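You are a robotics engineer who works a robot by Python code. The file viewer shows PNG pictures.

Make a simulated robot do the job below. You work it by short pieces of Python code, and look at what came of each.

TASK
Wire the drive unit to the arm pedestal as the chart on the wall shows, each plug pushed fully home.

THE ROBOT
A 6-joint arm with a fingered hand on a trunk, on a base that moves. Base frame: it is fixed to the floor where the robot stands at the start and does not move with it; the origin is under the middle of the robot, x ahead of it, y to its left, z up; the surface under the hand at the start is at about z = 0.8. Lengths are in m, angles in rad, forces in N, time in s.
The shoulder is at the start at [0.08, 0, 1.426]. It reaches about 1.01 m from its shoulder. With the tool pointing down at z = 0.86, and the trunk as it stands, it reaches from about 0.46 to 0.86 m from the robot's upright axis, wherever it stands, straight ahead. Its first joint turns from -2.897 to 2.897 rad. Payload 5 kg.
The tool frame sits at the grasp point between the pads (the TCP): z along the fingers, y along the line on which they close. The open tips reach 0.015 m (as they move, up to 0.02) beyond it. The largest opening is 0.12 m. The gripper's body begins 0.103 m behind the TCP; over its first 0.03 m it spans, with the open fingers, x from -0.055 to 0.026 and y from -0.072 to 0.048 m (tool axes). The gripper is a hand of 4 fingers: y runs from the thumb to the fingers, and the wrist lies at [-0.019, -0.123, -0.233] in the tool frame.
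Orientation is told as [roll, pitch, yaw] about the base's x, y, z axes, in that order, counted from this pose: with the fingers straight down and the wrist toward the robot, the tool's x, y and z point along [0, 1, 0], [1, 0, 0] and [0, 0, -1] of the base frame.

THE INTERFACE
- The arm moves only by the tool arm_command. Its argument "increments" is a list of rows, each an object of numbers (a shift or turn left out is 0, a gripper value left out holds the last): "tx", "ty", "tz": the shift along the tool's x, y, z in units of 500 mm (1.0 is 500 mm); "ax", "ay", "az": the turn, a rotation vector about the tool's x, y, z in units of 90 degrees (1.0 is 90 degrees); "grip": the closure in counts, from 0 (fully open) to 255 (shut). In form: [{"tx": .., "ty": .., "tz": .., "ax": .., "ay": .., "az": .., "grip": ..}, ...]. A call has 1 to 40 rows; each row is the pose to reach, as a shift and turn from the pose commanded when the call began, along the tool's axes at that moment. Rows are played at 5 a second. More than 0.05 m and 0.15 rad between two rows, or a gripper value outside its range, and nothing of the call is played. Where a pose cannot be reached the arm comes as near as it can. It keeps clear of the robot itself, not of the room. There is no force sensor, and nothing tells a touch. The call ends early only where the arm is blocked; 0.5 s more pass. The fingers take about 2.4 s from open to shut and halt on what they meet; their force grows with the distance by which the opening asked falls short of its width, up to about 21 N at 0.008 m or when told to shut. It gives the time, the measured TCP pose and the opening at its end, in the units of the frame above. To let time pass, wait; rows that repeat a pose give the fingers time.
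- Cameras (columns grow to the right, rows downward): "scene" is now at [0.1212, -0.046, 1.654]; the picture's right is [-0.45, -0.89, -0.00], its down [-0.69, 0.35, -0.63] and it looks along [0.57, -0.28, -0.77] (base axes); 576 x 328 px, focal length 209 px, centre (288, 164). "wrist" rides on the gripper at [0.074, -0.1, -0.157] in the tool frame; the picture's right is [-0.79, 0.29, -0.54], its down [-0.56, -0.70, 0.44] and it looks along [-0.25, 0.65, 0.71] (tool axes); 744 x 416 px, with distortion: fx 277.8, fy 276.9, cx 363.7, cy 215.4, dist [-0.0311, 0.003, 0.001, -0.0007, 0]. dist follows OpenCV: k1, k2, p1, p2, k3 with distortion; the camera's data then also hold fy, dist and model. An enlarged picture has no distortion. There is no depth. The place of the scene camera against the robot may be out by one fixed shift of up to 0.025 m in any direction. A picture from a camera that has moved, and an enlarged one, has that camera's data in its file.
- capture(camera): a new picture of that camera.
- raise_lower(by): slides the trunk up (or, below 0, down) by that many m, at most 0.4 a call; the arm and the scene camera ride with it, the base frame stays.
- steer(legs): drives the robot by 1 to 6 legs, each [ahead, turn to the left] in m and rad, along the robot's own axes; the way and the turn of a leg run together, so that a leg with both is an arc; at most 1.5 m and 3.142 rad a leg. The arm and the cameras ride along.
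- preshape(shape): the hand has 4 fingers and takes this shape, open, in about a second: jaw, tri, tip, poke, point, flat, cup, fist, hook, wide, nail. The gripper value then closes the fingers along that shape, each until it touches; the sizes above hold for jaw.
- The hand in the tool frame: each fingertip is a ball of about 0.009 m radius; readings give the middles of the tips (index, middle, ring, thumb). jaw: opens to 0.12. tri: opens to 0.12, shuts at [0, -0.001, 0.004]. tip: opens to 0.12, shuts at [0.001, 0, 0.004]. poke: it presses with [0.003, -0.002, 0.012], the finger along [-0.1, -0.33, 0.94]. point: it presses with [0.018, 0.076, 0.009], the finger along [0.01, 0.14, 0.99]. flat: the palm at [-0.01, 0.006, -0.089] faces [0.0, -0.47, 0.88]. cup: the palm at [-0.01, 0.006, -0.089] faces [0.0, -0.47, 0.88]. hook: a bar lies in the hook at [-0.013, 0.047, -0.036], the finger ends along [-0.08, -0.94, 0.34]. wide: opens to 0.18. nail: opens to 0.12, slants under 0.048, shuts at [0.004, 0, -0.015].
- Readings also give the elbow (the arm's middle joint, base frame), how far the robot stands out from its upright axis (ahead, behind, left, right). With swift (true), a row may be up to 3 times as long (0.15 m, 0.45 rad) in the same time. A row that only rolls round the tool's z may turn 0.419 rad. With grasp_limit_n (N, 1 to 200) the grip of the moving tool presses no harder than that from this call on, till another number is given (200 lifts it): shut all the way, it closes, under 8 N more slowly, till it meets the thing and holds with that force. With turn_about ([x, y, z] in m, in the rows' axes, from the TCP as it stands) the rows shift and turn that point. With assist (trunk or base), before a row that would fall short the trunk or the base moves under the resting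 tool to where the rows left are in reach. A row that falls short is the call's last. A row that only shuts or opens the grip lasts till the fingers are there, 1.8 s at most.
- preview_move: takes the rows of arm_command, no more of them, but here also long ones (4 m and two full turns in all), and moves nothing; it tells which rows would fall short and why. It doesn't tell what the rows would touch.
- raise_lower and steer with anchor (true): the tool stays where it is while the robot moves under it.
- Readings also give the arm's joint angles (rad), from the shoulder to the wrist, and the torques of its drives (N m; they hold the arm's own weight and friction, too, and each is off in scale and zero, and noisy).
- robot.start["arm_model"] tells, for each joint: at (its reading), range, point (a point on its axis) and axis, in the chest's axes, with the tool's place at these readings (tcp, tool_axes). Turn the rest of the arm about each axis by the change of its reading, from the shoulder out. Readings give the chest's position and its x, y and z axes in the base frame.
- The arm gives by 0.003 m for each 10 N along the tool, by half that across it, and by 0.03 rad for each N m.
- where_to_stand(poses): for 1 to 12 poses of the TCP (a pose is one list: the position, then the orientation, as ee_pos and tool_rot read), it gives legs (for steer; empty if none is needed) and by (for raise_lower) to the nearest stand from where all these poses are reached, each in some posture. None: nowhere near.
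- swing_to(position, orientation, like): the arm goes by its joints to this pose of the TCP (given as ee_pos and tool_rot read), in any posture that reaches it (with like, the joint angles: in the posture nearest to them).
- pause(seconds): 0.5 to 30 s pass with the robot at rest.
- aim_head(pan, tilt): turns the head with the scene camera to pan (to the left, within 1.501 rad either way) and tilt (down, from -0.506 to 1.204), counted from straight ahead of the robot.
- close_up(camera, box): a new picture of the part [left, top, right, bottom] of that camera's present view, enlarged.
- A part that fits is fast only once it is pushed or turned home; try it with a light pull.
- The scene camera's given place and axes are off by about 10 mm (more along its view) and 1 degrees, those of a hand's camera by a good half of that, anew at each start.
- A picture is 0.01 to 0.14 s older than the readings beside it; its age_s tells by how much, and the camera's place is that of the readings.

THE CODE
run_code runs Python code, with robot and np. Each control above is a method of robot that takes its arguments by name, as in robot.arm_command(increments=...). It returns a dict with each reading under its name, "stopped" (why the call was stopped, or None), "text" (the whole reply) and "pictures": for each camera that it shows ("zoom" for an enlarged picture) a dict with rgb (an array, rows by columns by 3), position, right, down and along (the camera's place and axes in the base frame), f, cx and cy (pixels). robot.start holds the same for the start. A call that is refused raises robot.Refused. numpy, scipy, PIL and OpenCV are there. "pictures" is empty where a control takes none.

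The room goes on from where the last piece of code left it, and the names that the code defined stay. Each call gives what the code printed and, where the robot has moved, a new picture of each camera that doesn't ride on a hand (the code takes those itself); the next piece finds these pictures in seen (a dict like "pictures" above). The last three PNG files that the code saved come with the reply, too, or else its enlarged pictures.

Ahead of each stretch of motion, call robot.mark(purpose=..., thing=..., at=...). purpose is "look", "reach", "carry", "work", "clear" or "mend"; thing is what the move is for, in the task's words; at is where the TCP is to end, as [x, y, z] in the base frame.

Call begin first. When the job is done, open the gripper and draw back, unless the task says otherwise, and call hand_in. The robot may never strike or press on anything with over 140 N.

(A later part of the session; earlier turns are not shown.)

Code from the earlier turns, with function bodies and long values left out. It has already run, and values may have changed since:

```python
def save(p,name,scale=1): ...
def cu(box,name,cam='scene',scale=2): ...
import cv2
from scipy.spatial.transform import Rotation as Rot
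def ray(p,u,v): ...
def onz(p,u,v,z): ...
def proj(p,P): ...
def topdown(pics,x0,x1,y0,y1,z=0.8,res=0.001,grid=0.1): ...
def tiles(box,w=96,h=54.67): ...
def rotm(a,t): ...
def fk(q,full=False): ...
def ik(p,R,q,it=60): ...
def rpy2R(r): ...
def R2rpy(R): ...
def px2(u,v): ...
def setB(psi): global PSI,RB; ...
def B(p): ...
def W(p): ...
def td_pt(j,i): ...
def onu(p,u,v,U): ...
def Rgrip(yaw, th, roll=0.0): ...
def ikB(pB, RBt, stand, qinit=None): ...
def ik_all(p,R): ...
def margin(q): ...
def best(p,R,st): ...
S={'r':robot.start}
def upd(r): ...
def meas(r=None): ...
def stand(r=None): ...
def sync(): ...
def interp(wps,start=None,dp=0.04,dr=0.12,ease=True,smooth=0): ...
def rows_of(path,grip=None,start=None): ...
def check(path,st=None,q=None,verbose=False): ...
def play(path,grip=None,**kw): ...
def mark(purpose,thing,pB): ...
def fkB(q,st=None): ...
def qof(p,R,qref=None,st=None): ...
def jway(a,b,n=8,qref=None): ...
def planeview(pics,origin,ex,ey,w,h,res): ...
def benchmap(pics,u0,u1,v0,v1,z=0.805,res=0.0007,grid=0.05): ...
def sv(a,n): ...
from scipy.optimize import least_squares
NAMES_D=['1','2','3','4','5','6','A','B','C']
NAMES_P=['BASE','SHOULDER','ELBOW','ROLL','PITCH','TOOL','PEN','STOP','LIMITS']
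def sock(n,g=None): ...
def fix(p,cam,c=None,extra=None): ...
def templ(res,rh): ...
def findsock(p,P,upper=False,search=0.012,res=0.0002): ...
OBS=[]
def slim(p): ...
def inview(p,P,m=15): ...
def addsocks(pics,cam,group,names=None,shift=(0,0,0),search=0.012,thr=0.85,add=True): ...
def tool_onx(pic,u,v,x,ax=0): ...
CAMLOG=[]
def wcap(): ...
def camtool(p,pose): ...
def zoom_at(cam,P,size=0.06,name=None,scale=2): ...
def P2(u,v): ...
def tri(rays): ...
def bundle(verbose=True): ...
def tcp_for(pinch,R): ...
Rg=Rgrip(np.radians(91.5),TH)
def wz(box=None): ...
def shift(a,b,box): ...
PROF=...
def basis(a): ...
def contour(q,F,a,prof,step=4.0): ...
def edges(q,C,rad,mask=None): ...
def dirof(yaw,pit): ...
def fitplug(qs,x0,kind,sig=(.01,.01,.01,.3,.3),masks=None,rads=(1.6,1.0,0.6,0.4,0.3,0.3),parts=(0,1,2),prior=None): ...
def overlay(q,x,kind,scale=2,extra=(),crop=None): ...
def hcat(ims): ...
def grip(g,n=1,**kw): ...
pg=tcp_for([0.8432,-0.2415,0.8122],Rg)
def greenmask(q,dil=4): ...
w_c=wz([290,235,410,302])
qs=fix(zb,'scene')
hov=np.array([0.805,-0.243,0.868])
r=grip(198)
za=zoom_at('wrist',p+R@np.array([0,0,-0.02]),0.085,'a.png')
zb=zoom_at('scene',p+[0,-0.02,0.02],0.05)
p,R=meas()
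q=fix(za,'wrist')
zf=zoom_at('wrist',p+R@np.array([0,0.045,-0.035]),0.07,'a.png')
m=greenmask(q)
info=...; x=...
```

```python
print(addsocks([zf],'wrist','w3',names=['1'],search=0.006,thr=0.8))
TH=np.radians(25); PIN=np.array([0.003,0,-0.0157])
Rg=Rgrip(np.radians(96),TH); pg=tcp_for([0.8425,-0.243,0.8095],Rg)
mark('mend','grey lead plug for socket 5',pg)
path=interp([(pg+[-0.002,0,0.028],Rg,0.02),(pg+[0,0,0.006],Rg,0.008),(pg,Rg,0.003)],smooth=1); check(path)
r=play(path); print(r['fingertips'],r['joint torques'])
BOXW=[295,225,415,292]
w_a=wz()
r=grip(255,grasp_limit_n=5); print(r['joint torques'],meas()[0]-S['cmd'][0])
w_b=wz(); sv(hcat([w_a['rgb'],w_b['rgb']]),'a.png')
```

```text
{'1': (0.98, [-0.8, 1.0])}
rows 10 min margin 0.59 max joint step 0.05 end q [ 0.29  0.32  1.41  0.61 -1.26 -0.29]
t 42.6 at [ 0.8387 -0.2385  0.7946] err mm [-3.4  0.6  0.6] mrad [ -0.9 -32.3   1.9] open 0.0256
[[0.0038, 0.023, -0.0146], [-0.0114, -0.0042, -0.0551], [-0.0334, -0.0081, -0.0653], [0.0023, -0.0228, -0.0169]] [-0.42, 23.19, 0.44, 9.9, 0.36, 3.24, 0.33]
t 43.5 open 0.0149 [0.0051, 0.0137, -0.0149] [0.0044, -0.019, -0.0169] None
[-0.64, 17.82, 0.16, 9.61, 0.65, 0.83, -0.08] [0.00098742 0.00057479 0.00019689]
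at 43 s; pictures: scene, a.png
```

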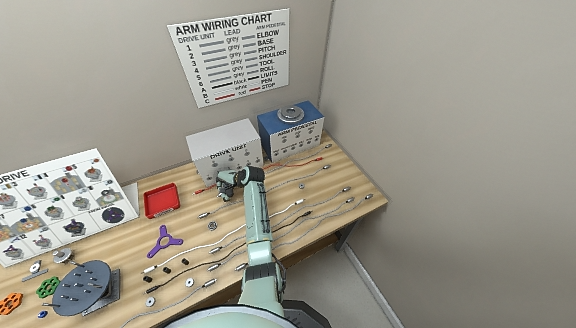

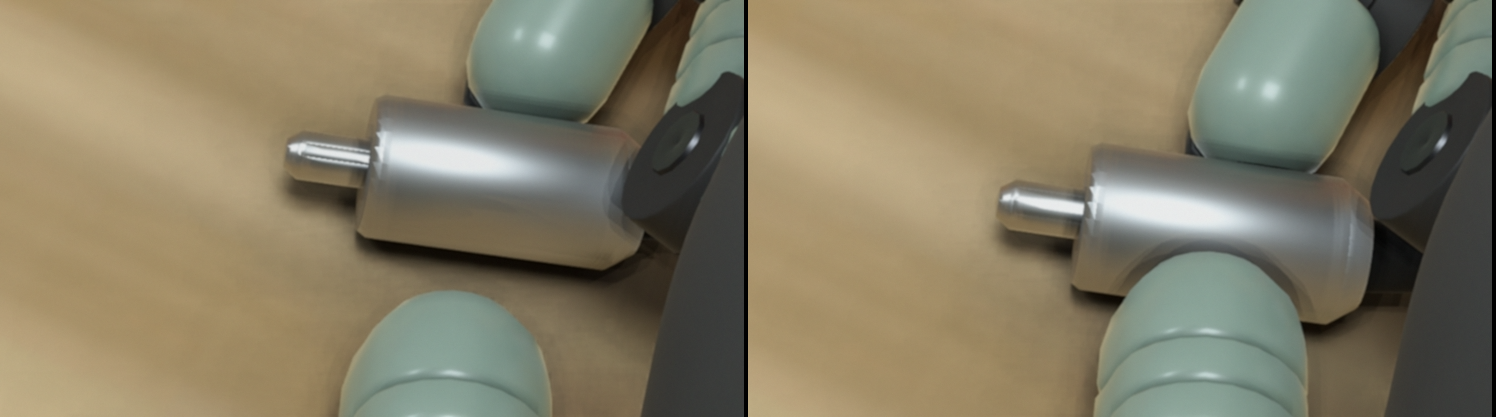

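```python
mark('carry','grey lead plug for socket 5',pg+[-0.02,0,0.035])
r=play([(pg+d,Rg) for d in ([-0.002,0,0.007],[-0.006,0,0.015],[-0.012,0,0.024],[-0.02,0,0.035])]); print(r['fingertips'],r['joint torques'])
w_c=wz(); sv(hcat([w_b['rgb'],w_c['rgb']]),'a.png')
```

```text
t 44.8 at [ 0.8225 -0.2393  0.8279] err mm [ 0.4 -0.2 -1.1] mrad [-0. -3. -1.] open 0.0093
[[0.0061, 0.0118, -0.0138], [-0.011, -0.0041, -0.0619], [-0.0332, -0.0069, -0.0717], [0.0032, -0.0192, -0.016]] [0.12, 18.05, 0.43, 9.98, 1.04, 0.71, -0.08]
at 45 s; pictures: scene, a.png
```

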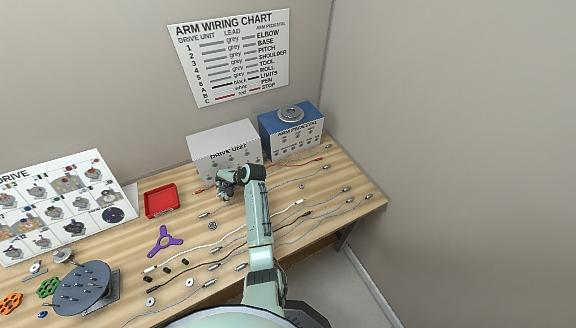

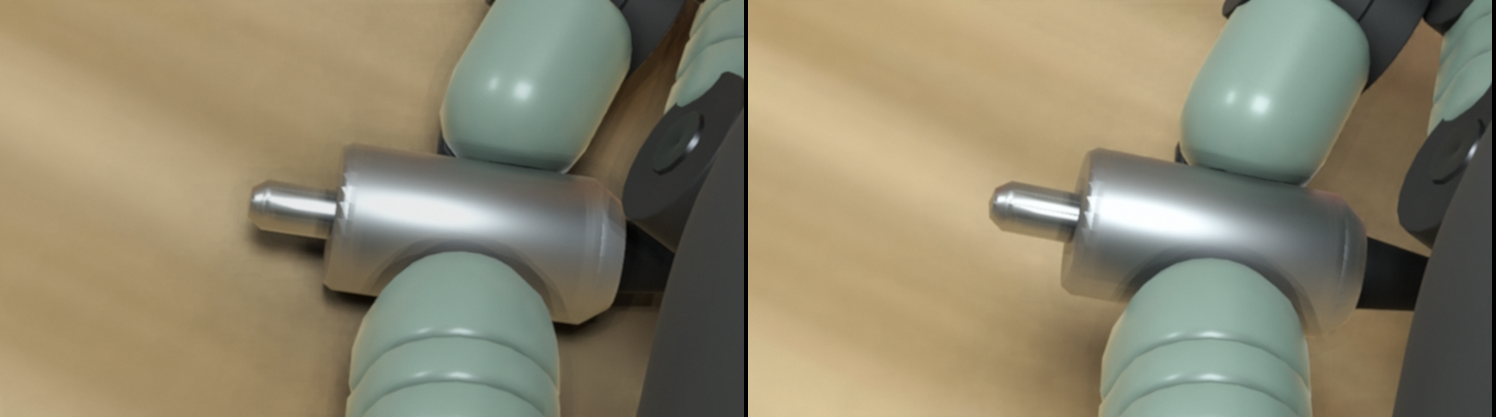

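```python
CT=[camtool(c[2],c[1]) for c in CAMLOG]; print(np.round([c[0] for c in CT],4)); print(np.round([c[1] for c in CT],4))
CAMP=np.array([0.0743,-0.0994,-0.1566]); CAMR=Rot.from_rotvec(np.mean([c[1] for c in CT],0)).as_matrix()
def posed(pic,pose=None):
    """wrist picture placed by a tool pose (None: tool frame itself)"""
    p,R=pose if pose is not None else (np.zeros(3),np.eye(3)); q={k:v for k,v in pic.items() if k!='_lab'}
    q['position']=W(p+R@CAMP); q['right'],q['down'],q['along']=(RB@R@CAMR).T; return fix(q,'wrist')
def handmask(q,ft=None):
    m=greenmask(q,3); return m
def inhand(pic,x0,kind='g',rads=(2,1.4,1,.6,.4,.3,.3),sig=(.005,.005,.004,.3,.3),mask=None):
    q=posed(pic); m=handmask(q) if mask is None else mask
    x,info=fitplug([q],x0,kind,sig=sig,masks=[m],rads=rads); return x,info,q
def rep(x,kind='g'):
    a=dirof(*x[3:]); ft=np.array(S['r']['fingertips']); c=(ft[0]+ft[3])/2; s=(x[:3]-c)@a; off=x[:3]-s*a-c
    print('face',(x[:3]*1e3).round(1),'yaw,tilt',np.degrees(x[3:]).round(1),'pinch s %.1f off'%(s*1e3),(off*1e3).round(1))
ims=[]
for pic,t0 in ((w_b,25),(w_c,12)):
    a=dirof(np.radians(-8),np.radians(t0)); x0=np.r_[np.array([0.0045,-0.003,-0.0155])+0.016*a,np.radians([-8,t0])]
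    x,info,q=inhand(pic,x0); rep(x); print(info['n'],info['inl']); ims.append(overlay(q,x,'g',2,crop=(x[:3]-0.012*a,900,560)))
sv(hcat(ims),'a.png')
```

```text
[[ 0.0737 -0.0983 -0.1562]
 [ 0.0757 -0.0988 -0.157 ]
 [ 0.0732 -0.0997 -0.156 ]]
[[-0.6085  0.8398  2.4518]
 [-0.6091  0.8368  2.4517]
 [-0.6063  0.8398  2.4523]]
face [ 20.9  -8.3 -12.5] yaw,tilt [-8.3 22.8] pinch s 16.4 off [ 1.3 -2.5 -3.9]
79 0.620253164556962
face [17.1 -1.6 -6.5] yaw,tilt [-11.1   8.5] pinch s 12.9 off [-0.1  4.6  6.5]
68 0.4117647058823529
at 45 s; pictures: a.png
```

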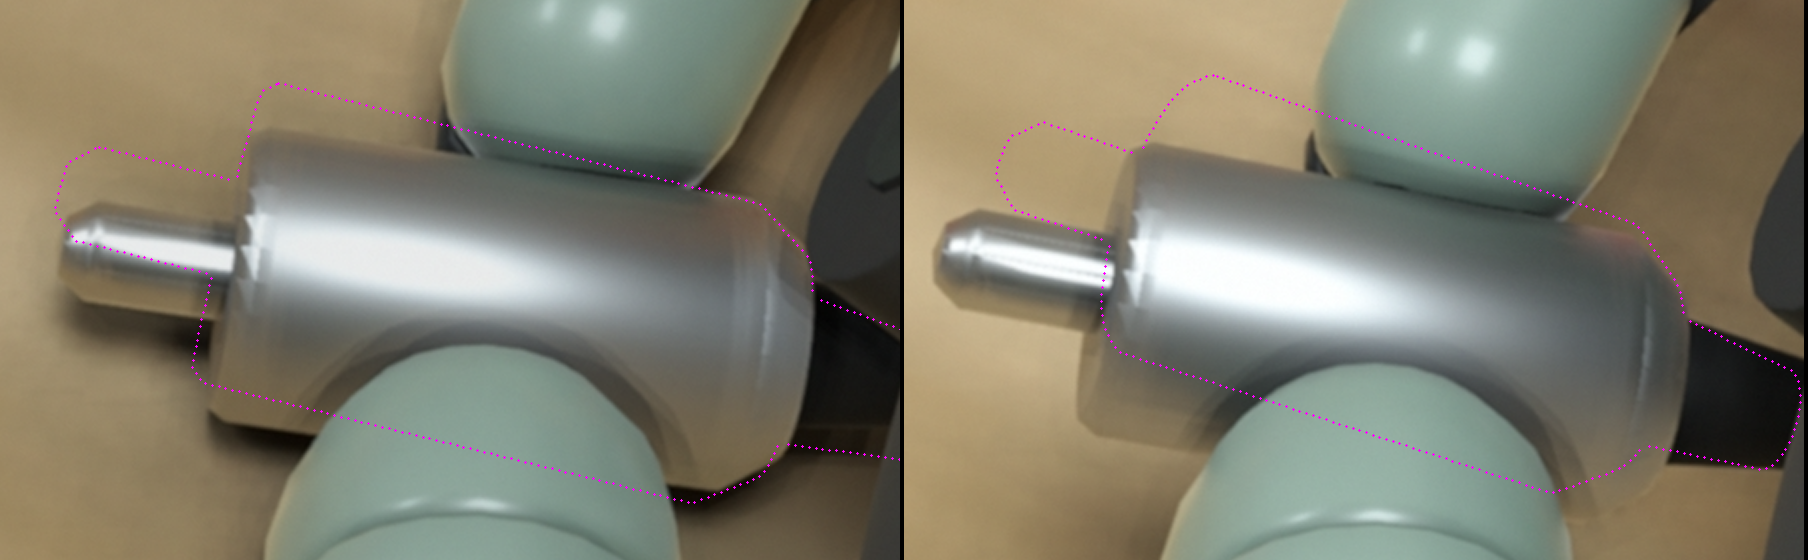

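```python
def coarse(q,x0,kind,sig,mask=None,N=6000,seed=0,parts=(0,1,2)):
    prof=PROF[kind] if isinstance(kind,str) else kind; rng=np.random.default_rng(seed)
    lab=cv2.cvtColor(q['rgb'].astype(np.uint8),cv2.COLOR_RGB2LAB).astype(np.float32); lab[...,1:]*=2.5
    x=np.array(x0,float); sig=np.array(sig,float); h,w=lab.shape[:2]
    ppm=q['f']/((W(x[:3])-q['position'])@q['along'])*1e-3
    g=cv2.GaussianBlur(lab,(0,0),max(0.7,0.15*ppm)); gx=cv2.Sobel(g,cv2.CV_32F,1,0)/8; gy=cv2.Sobel(g,cv2.CV_32F,0,1)/8
    J=np.stack([(gx*gx).sum(2),(gx*gy).sum(2),(gy*gy).sum(2)],-1); cap=max(2.0,14/ppm)
    mag=J[...,0]+J[...,2]; J=J*(np.minimum(np.sqrt(mag),cap)/cap/(mag+1e-6))[...,None]
    if mask is not None: J[mask]=[0.12,0,0.12]
    C=contour(q,x[:3],dirof(*x[3:]),prof,step=max(1.5,0.8*ppm)); C=C[np.isin(C[:,7],parts)]; wt=np.where(C[:,7]==0,2.0,1.0); n=C[:,5:7]; nn=np.c_[n[:,0]**2,2*n[:,0]*n[:,1],n[:,1]**2]*1.3-np.c_[n[:,1]**2,-2*n[:,0]*n[:,1],n[:,0]**2]*0.5
    def score(X,Jb):
        a=np.c_[np.cos(X[:,3])*np.cos(X[:,4]),np.sin(X[:,3])*np.cos(X[:,4]),np.sin(X[:,4])]; e1=np.cross(a,[0,0,1.]); e1/=np.linalg.norm(e1,axis=1)[:,None]; e2=np.cross(a,e1)
        P=X[:,None,:3]+np.einsum('ck,nkj->ncj',C[:,:3],np.stack([a,e1,e2],1)); uv=proj(q,W(P)).astype(np.float32)
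        v=cv2.remap(Jb,uv[...,0],uv[...,1],cv2.INTER_LINEAR,borderMode=cv2.BORDER_CONSTANT); return ((v*nn).sum(2)*wt).sum(1)/wt.sum()-0.004*(((X-x0)/sig)**2).sum(1)
    X=x+rng.normal(size=(N,5))*sig
    for k,bl in enumerate((0.5,0.35,0.25,0.12,0.06)):
        Jb=cv2.GaussianBlur(J,(0,0),max(0.4,bl*ppm)); s=score(X,Jb); top=X[np.argsort(-s)[:max(5,60>>k)]]; best_=s.max()
        X=np.vstack([top,top[rng.integers(len(top),size=N//2)]+rng.normal(size=(N//2,5))*np.minimum(sig,[.0012]*3+[.07,.07])*0.6**k])
    return top[0],best_
def inhand(pic,x0,kind='g',sig=(.003,.003,.002,.15,.15),mask=None,**kw):
    q=posed(pic); m=handmask(q) if mask is None else mask
    xc,sc=coarse(q,x0,kind,sig,m); x,info=fitplug([q],xc,kind,sig=(.01,.01,.01,.3,.3),masks=[m],rads=(.6,.4,.3,.25,.25),**kw); info['sc']=sc; return x,info,q
ims=[];XS=[]
for pic,t0 in ((w_b,25),(w_c,18)):
    a=dirof(np.radians(-10),np.radians(t0)); x0=np.r_[np.array([0.0045,-0.004,-0.0155])+0.016*a,np.radians([-10,t0])]
    x,info,q=inhand(pic,x0); rep(x); print(info['n'],info['inl'],info['sc']); ims.append(overlay(q,x,'g',2,crop=(x[:3]-0.012*a,900,560))); XS.append((x,q))
sv(hcat(ims),'a.png')
```

```text
face [16.1 -8.8 -6. ] yaw,tilt [-15.8  23.5] pinch s 14.9 off [-1.7 -1.4  2.9]
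120 0.8916666666666667 0.7232926016412832
face [18.9 -9.1 -8.9] yaw,tilt [-14.1  19.6] pinch s 16.3 off [-0.6 -1.7  0.5]
149 0.7919463087248322 0.8466517430046601
at 45 s; pictures: a.png
```

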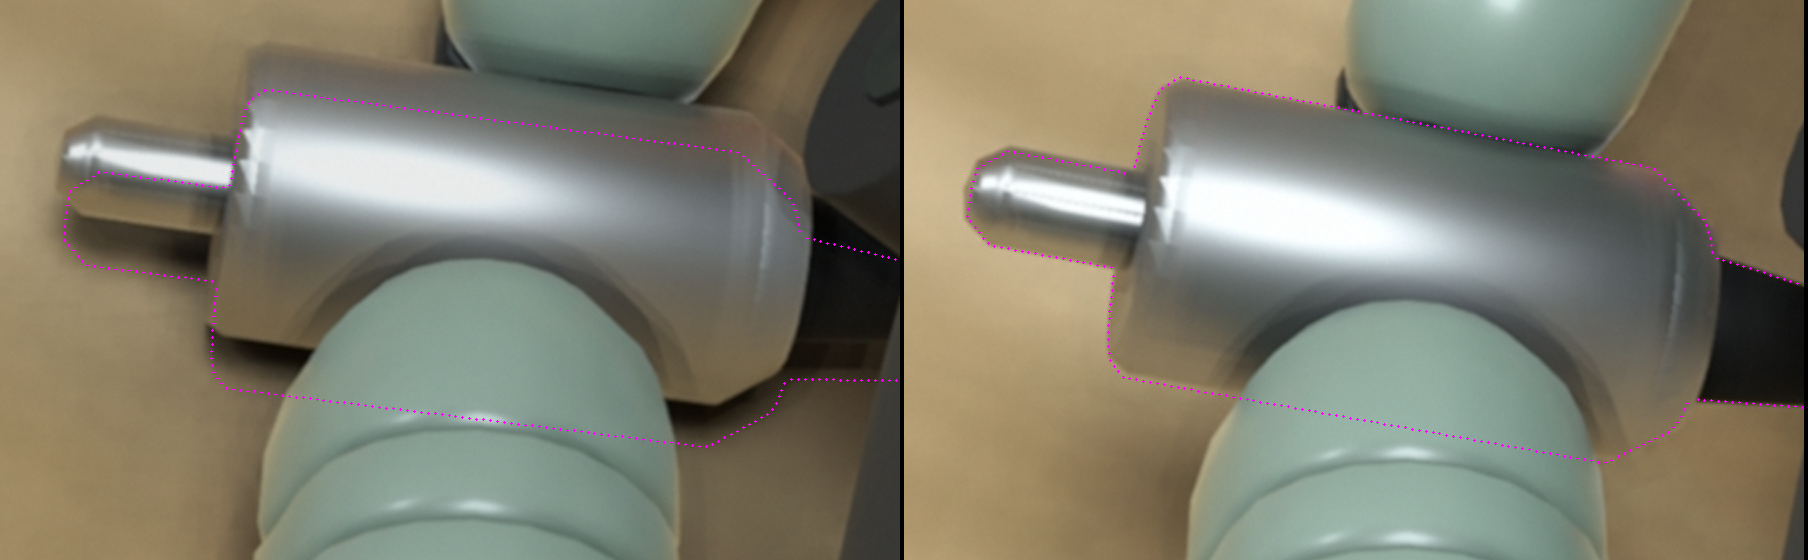

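```python
xh=XS[1][0]
r=grip(255,grasp_limit_n=12)
w_d=wz(); x,info,q=inhand(w_d,xh,sig=(.0015,.0015,.0015,.08,.08)); rep(x); print(info['n'],info['inl'],info['sc']); sv(overlay(q,x,'g',2),'a.png')
```

```text
t 45.5 open 0.0079 [0.0046, 0.0112, -0.0144] [0.0036, -0.0178, -0.0169] None
face [19.3 -8.8 -9.1] yaw,tilt [-12.3  19.7] pinch s 17.3 off [-0.7 -2.   0.7]
149 0.8590604026845637 0.8492120043235755
at 45 s; pictures: scene, a.png
```

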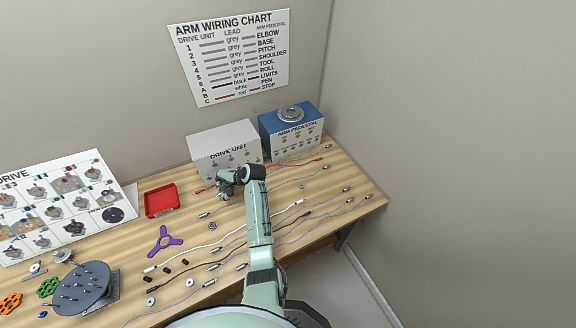

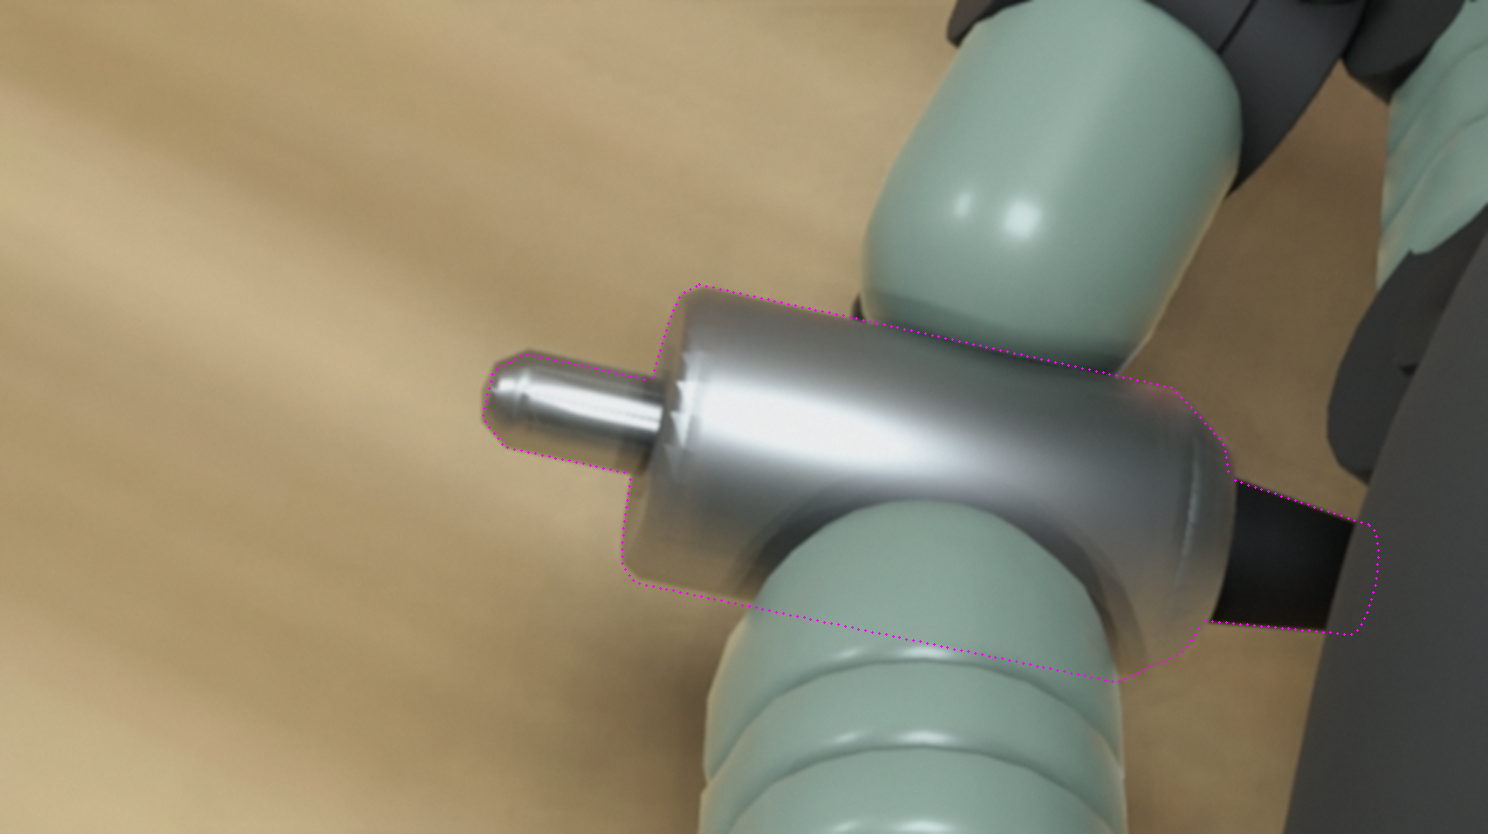

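```python
xh=x
D=np.radians
def RG(y,t,ro=0): return Rgrip(D(y),D(t),D(ro))
wps=[([0.80,-0.27,0.93],RG(85,40)),([0.78,-0.42,1.10],RG(60,62)),([0.75,-0.60,1.25],RG(42,78))]
path=interp(wps,dp=0.035,smooth=3); qs=check(path)
p2_=interp([([0.64,-0.66,1.30],RG(40,80)),([0.56,-0.65,1.30],RG(40,80))],start=path[-1],dp=0.02); check(p2_,q=qs[-1])
print(robot.preview_move(increments=rows_of(path+p2_))['text'][:200])
mark('carry','grey lead plug for socket 5',path[-1][0]); r=play(path)
def overview(name='a.png',u0=0.46,u1=0.98,v0=-0.9,v1=0.1,res=0.0008):
    base=fix(robot.capture(camera='scene')['pictures']['scene'],'scene')
    uv=proj(base,W(np.array([[u,v,0.805] for u in (u0,u1) for v in (v0,v1)]))); box=[max(0,uv[:,0].min()),max(0,uv[:,1].min()),min(576,uv[:,0].max()),min(328,uv[:,1].max())]
    T=[fix(t,'scene') for t in tiles(box)]; S['T']=T
    im=benchmap(T,u0,u1,v0,v1,z=0.808,res=res)
    if name: sv(im,name)
    return im
overview()
w_d=wz(); x,info,q=inhand(w_d,xh); rep(x); print(info['n'],info['inl'],info['sc']); sv(overlay(q,x,'g',1),'b.png')
```

```text
rows 19 min margin 0.46 max joint step 0.09 end q [ 1.06  0.59  1.87  1.12 -1.44  0.83]
rows 13 min margin 0.35 max joint step 0.04 end q [ 1.46  0.64  1.95  1.44 -1.65  0.92]
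every row is in reach
fingertips at the last pose, as now bent (base frame): [[0.339, -0.8, 1.307], [0.283, -0.808, 1.301], [0.27, -0.81, 1.28], [0.325, -0.774, 1.306]]
t 49.9 at [ 0.7524 -0.5997  1.25  ] err mm [2.4 0.3 0. ] mrad [-0.8  2.4 -3.5] open 0.007
face [19.5 -8.8 -9.8] yaw,tilt [-11.4  17.9] pinch s 17.4 off [-0.5 -2.3  0.1]
143 0.6153846153846154 0.8066282130617314
at 50 s; pictures: scene, a.png, b.png
```

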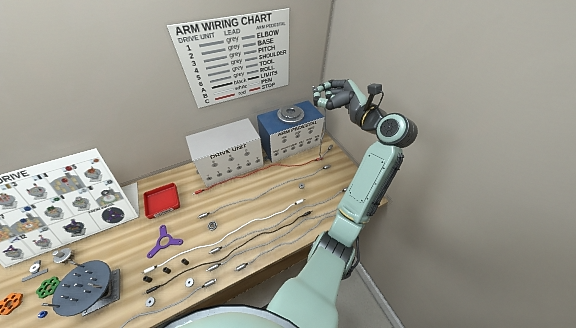

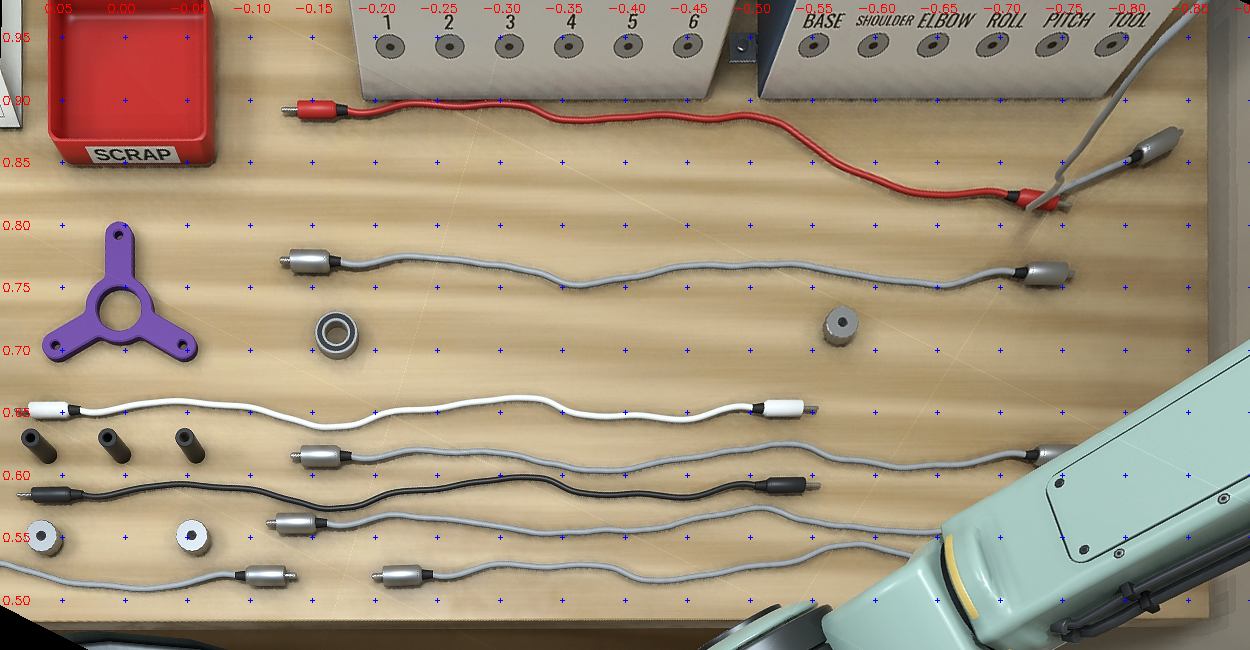

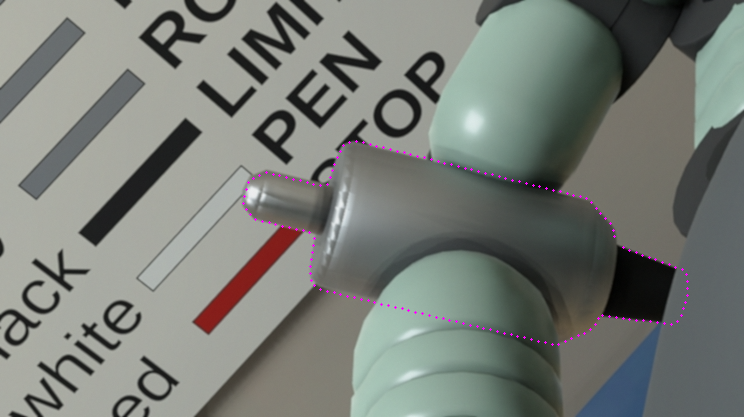

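```python
wps=[([0.69,-0.73,1.27],RG(20,95)),([0.60,-0.77,1.285],RG(10,105)),([0.53,-0.73,1.285],RG(15,110)),([0.50,-0.69,1.285],RG(20,110))]
path=interp(wps,dp=0.022,smooth=3); qs=check(path)
print(robot.preview_move(increments=rows_of(path))['text'][:200])
if qs is not None and min(margin(q) for q in qs)>0.05:
    mark('carry','grey lead plug for socket 5',path[-1][0]); r=play(path)
    overview(v1=-0.35,res=0.0007)
    w_d=wz(); x,info,q=inhand(w_d,xh); rep(x); print(info['n'],info['inl'],info['sc']); sv(overlay(q,x,'g',1),'b.png')
```

```text
rows 20 min margin 0.51 max joint step 0.07 end q [ 1.55  0.29  2.06  1.53 -1.13  0.95]
every row is in reach
fingertips at the last pose, as now bent (base frame): [[0.263, -0.817, 1.285], [0.217, -0.805, 1.251], [0.216, -0.802, 1.227], [0.261, -0.788, 1.282]]
t 54.7 at [ 0.5017 -0.6904  1.2845] err mm [ 1.7 -0.4 -0.5] mrad [ 3.1  3.1 -2.6] open 0.0071
face [ 19.3  -9.  -10.1] yaw,tilt [-12.6  18. ] pinch s 17.2 off [-0.5 -2.3  0.1]
155 0.7096774193548387 0.8791513278026796
at 55 s; pictures: scene, a.png, b.png
```

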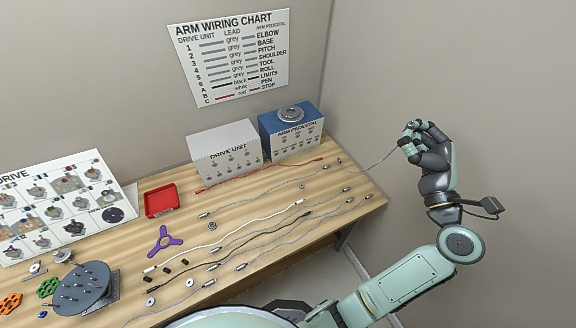

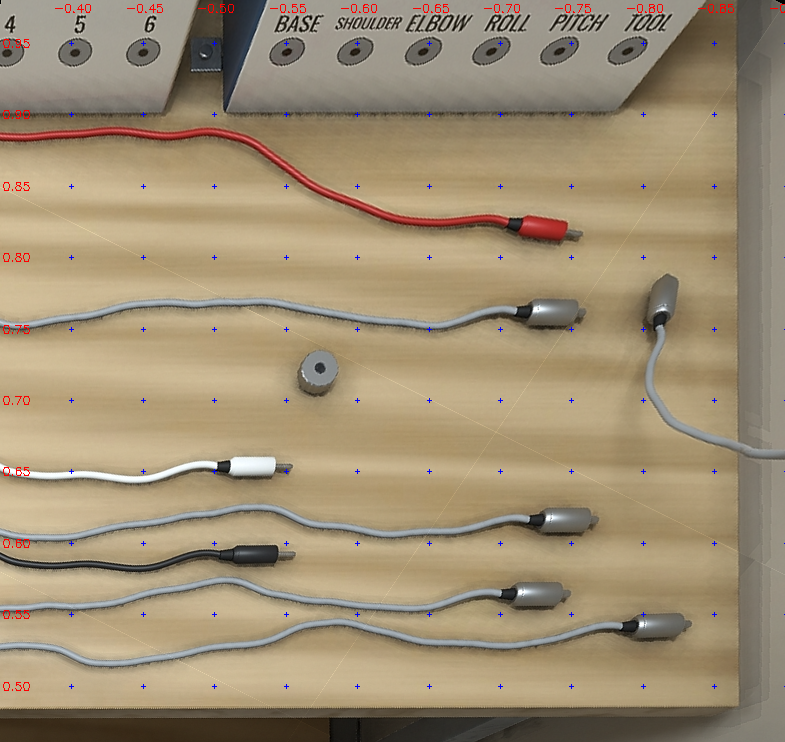

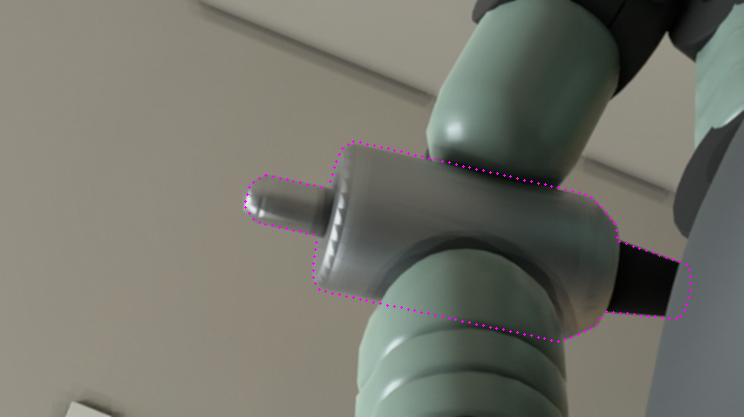

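```python
xh=x
def Rins(xh,roll=0.0,aim=(0,0)):
    a=dirof(*xh[3:]); y=np.array([0,1.,0]); y=y-a*(a@y); y/=np.linalg.norm(y); M=np.stack([a,y,np.cross(a,y)],1)
    A=np.array([[1,0,0],[0,-1,0],[0,0,-1.]]).T
    return rotm(np.array([0,0,1.]),aim[0])@rotm(np.array([0,-1.,0]),aim[1])@rotm(np.array([1.,0,0]),D(roll))@A@M.T
PINL={'g':0.009,'t':0.013}
def pose_ins(xh,n,gap,roll=10,kind='g',off=(0,0,0),R=None):
    """gap: pin tip to panel"""
    R=Rins(xh,roll) if R is None else R; F=sock(n)+np.array(off)-np.array([gap+PINL[kind],0,0]); return F-R@xh[:3],R
pp,Rp=pose_ins(xh,'5',0.09); print(pp,Rp@CAMP)
wps=[([0.45,-0.68,1.285],RG(22,108)),([0.50,-0.52,1.25],RG(10,90)),([0.53,-0.385,1.20],RG(-5,75)),([0.72,-0.39,1.14],RG(-10,55)),(pp+[0,0,0.09],Rp),(pp,Rp,0.02)]
path=interp(wps,dp=0.03,smooth=1); qs=check(path)
print([round(margin(q),2) for q in qs])
print(robot.preview_move(increments=rows_of(path[:40]))['text'][:200])
```

```text
[ 0.78906305 -0.39780368  0.83907227] [0.04125093 0.06156205 0.185561  ]
rows 33 min margin -0.47 max joint step 0.58 end q [ 0.16  0.3   1.68 -0.5  -1.73  1.61]
[np.float64(0.5), np.float64(0.49), np.float64(0.45), np.float64(0.34), np.float64(0.23), np.float64(0.12), np.float64(0.01), np.float64(-0.09), np.float64(-0.19), np.float64(-0.29), np.float64(-0.38), np.float64(-0.44), np.float64(-0.47), np.float64(-0.44), np.float64(-0.39), np.float64(-0.31), np.float64(-0.23), np.float64(-0.14), np.float64(-0.05), np.float64(0.04), np.float64(0.12), np.float64(0.18), np.float64(0.15), np.float64(0.12), np.float64(0.1), np.float64(0.08), np.float64(0.07), np.float64(0.09), np.float64(0.14), np.float64(0.19), np.float64(0.23), np.float64(0.26), np.float64(0.28)]
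would fall short: row 8, 9, 10, 11, 12, 13, 14, 15, 16, 17, 18, 19, 20, 21, 22, 23, 24, 25, 26, 27, 28, 29, 30, 31, 32, 33 (row 8: joint 3 at its end (1 is at the shoulder); short by 0.028 m and 0.052
at 55 s; pictures: scene
```

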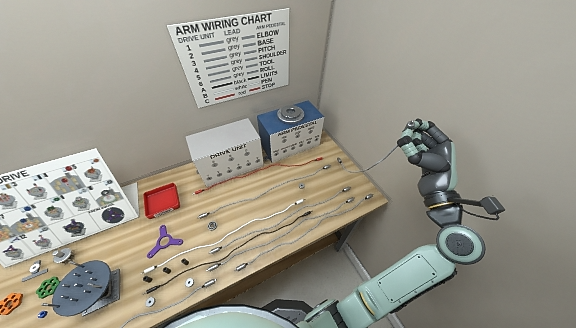

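```python
wps=[([0.455,-0.67,1.285],RG(35,100)),([0.50,-0.51,1.25],RG(65,85)),([0.53,-0.385,1.20],RG(80,70)),([0.72,-0.39,1.12],RG(40,55)),(pp+[0,0,0.08],Rp),(pp,Rp,0.02)]
path=interp(wps,dp=0.035,dr=0.125,smooth=1); qs=check(path)
print([round(float(margin(q)),2) for q in qs])
t=robot.preview_move(increments=rows_of(path[:40]))['text']; print(t[:200])
if t.startswith('every') and len(path)<=40:
    mark('carry','grey lead plug for socket 5',pp); r=play(path)
    overview(v1=-0.1,res=0.0007)
    pw=wcap(); save(pw,'b.png',2)
```

```text
rows 32 min margin 0.01 max joint step 0.22 end q [ 0.16  0.3   1.68 -0.5  -1.73  1.61]
[0.52, 0.56, 0.57, 0.46, 0.37, 0.3, 0.23, 0.17, 0.12, 0.08, 0.05, 0.01, 0.04, 0.09, 0.15, 0.14, 0.12, 0.11, 0.12, 0.14, 0.18, 0.23, 0.25, 0.21, 0.17, 0.13, 0.09, 0.14, 0.19, 0.23, 0.26, 0.28]
every row is in reach
fingertips at the last pose, as now bent (base frame): [[0.634, -0.622, 0.852], [0.61, -0.603, 0.901], [0.59, -0.589, 0.904], [0.645, -0.597, 0.859]]
t 61.8 at [ 0.7897 -0.3953  0.8375] err mm [ 0.6  2.5 -1.6] mrad [ 4.  -2.2  1. ] open 0.0061
at 62 s; pictures: scene, a.png, b.png
```

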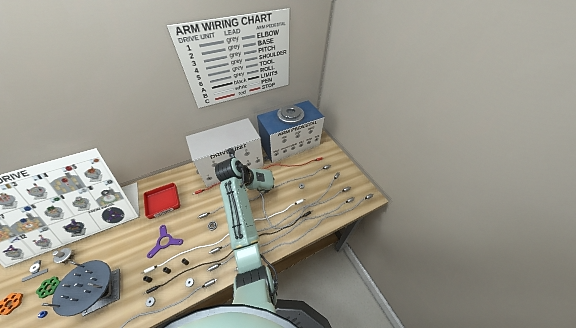

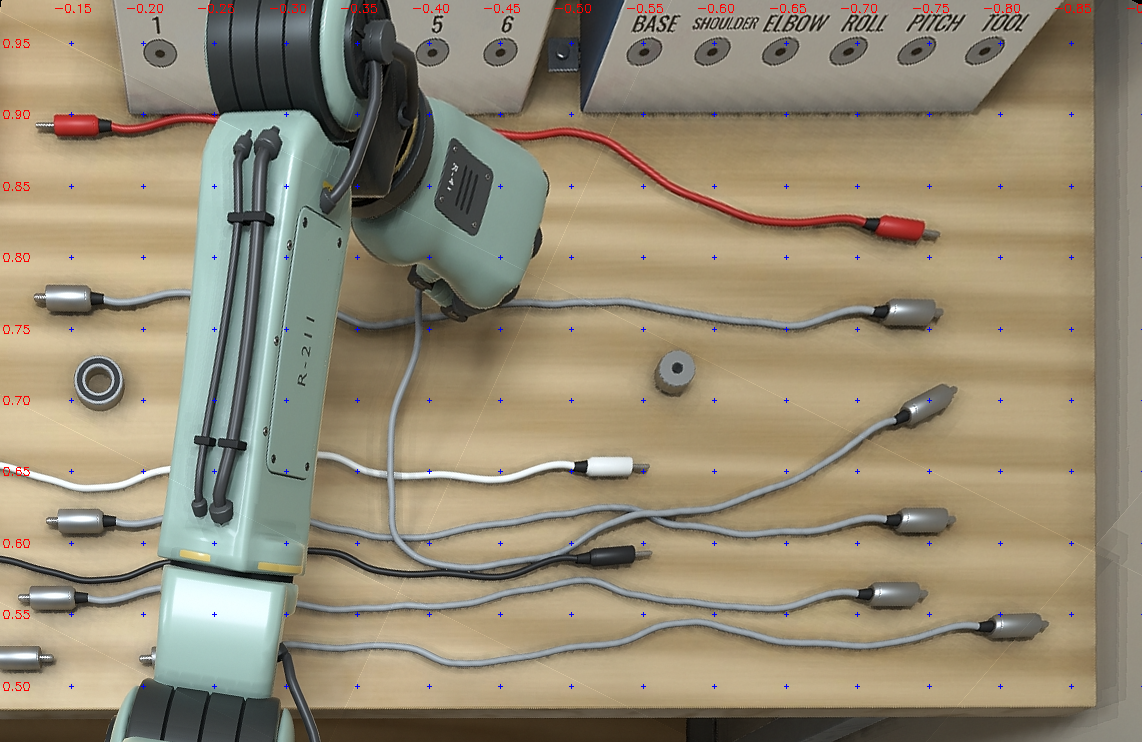

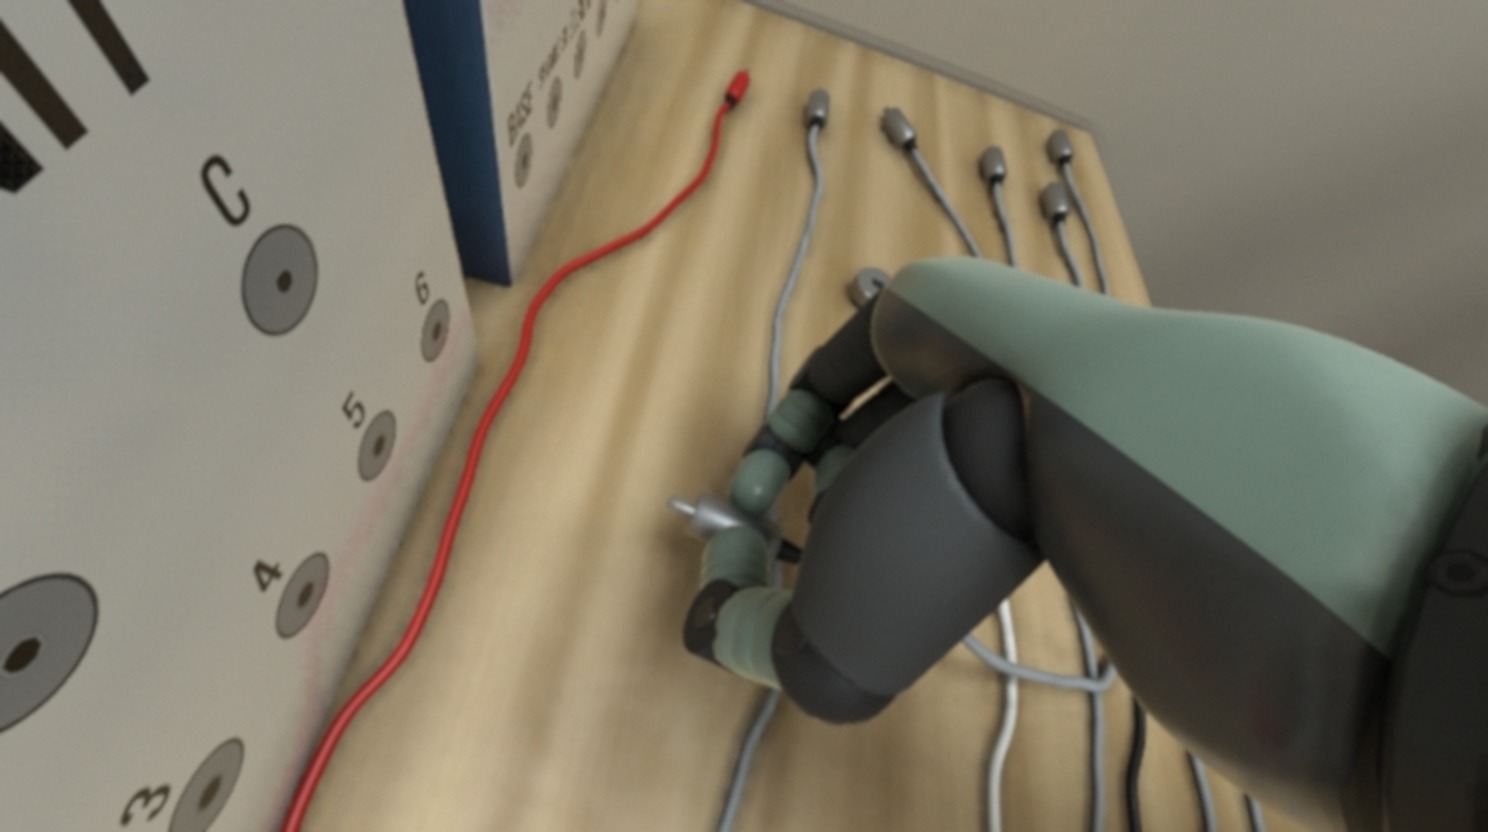

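```python
def ringfit(q,P,rr=0.011,search=0.0016,it=3,pol=1):
    """fit the outer edge (dark inside -> light outside) of a circle in the panel plane"""
    if '_g' not in q: q['_g']=cv2.GaussianBlur(cv2.cvtColor(q['rgb'].astype(np.uint8),cv2.COLOR_RGB2GRAY).astype(np.float32),(0,0),0.6)
    c=np.array([P[1],P[2],rr]); ph=np.linspace(0,2*np.pi,90,endpoint=False); h,w=q['_g'].shape
    def pts(c): return proj(q,W(np.c_[np.full(len(ph),P[0]),c[0]+c[2]*np.cos(ph),c[1]+c[2]*np.sin(ph)]))
    ppm=q['f']/((W(P)-q['position'])@q['along'])
    for k in range(it):
        uv=pts(c); tg=np.roll(uv,-1,0)-np.roll(uv,1,0); n=np.c_[tg[:,1],-tg[:,0]]; n/=np.linalg.norm(n,axis=1)[:,None]; n*=np.sign(((uv-uv.mean(0))*n).sum(1))[:,None]
        rad=max(2.0,search*ppm*0.55**k); t=np.arange(-rad,rad+.01,.25); Q=uv[:,None]+t[None,:,None]*n[:,None]
        pr=cv2.remap(q['_g'],Q[...,0].astype(np.float32),Q[...,1].astype(np.float32),cv2.INTER_CUBIC,borderMode=cv2.BORDER_REPLICATE); g=np.gradient(pr,axis=1)*4*pol
        j=np.argmax(g,1); gm=g.max(1); ok=(gm>0.3*np.percentile(gm,75))&(j>0)&(j<len(t)-1)&(uv[:,0]>3)&(uv[:,0]<w-4)&(uv[:,1]>3)&(uv[:,1]<h-4); T=uv+t[j][:,None]*n
        if ok.sum()<20: return None
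        s=least_squares(lambda c:((pts(c)-T)*n).sum(1)[ok],c,x_scale=1e-3,loss='cauchy',f_scale=0.5); c=s.x
    e=np.abs(s.fun); return np.array([P[0],c[0],c[1]]),c[2],float((e<0.8).sum()/len(ph))
def wzoom(P,size=0.04):
    if S.get('wb_t')!=S['r']['t']: S['wb']=robot.capture(camera='wrist')['pictures']['wrist']; S['wb_t']=S['r']['t']
    q=fix(S['wb'],'wrist'); d=(W(P)-q['position'])@q['along']
    if d<0.03: return None
    uv=proj(q,W(P))
    if not(5<uv[0]<739 and 5<uv[1]<411): return None
    hh=max(size/2*q['f']/d*(1+0.5*(((uv-[364,215])/278)**2).sum()),34.7); ww=hh*744/416; hh=min(hh,207); ww=min(ww,371); cx=np.clip(uv[0],ww,744-ww); cy=np.clip(uv[1],hh,416-hh)
    return robot.close_up(camera='wrist',box=[float(cx-ww),float(cy-hh),float(cx+ww),float(cy+hh)])['pictures']['zoom']
def seesocks(names,group=None,search=0.007,verbose=True):
    out={}
    for n in names:
        z=wzoom(sock(n))
        if z is None: continue
        q=fix(z,'wrist'); up=(NAMES_D+NAMES_P).index(n)%9>=6
        Q,sc,_=findsock(q,sock(n),up,search)
        if Q is None or sc<0.45: 
            if verbose: print(n,'not found',round(float(sc),2))
            continue
        f=ringfit(q,Q,it=4)
        if f is None or f[2]<0.6:
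            if verbose: print(n,'poor',round(float(sc),2),f and f[2])
            continue
        sp=ringfit(q,Q,0.0022 if up else 0.003,0.001)
        if verbose: print(n,'sc %.2f'%sc,((f[0]-sock(n))*1e3).round(1)[1:],'r %.2f'%(f[1]*1e3),'inl %.2f'%f[2],'spot',sp and (((sp[0]-f[0])*1e3).round(2)[1:],round(sp[1]*1e3,2)))
        out[n]=(z,proj(q,W(f[0])),f[1]/np.linalg.norm(W(f[0])-q['position']))
        if group: OBS.append(('wrist',group,slim(z),n,out[n][1]))
    return out
so=seesocks(['3','4','5','6','B','C','BASE','SHOULDER'],'w4')
sv(hcat([so[n][0]['rgb'][:,170:570] for n in ('4','5','6','C') if n in so]),'a.png')
bundle()
```

```text
3 not found 0.35
4 sc 0.93 [2.3 5.7] r 10.70 inl 0.91 spot (array([-0.11, -0.67]), np.float64(3.13))
5 sc 0.91 [3.7 5.6] r 10.59 inl 0.93 spot (array([-0.28, -0.7 ]), np.float64(3.14))
6 sc 0.91 [5.2 5.6] r 10.59 inl 0.97 spot (array([-0.52, -0.73]), np.float64(3.13))
B not found 0.25
C sc 0.92 [3.7 3.3] r 10.62 inl 1.00 spot (array([-0.26, -0.44]), np.float64(2.15))
BASE not found 0.0
SHOULDER not found 0.0
wrist [-1.3  4.5 -2.1  4.2  7.  -0.8] +- [0.7 0.8 1.1 1.8 2.  2.1]
scene [ 5.5 -9.1 -6.4 -0.6 12.5 -1.5] +- [1.7 2.1 1.9 2.3 1.9 2.1]
{'u': 0.9071, 'vD': -0.3273, 'vP': -0.6462, 'z': 0.8535, 'yaw': 0.0039, 's': 0.0448, 's2': 0.0698, 'dz': 0.0697, 'du': 0.0001} [1.  0.6 1.  1.3 2.5 0.1 0.2 0.2 0.3]
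rms 0.29 pts [[-0.3, -0.0], [-0.9, 0.6], [0.2, -0.5], [-0.4, 0.1], [0.2, 0.8], [0.9, 1.2], [0.4, -0.9]] free 0.61 grp rms 0.41
[[ 0.8943 -0.1247  0.8071]
 [ 0.9055 -0.1905  0.8035]
 [ 0.7731 -0.1239  0.8089]
 [ 0.7725 -0.1724  0.8076]]
at 62 s; pictures: a.png
```

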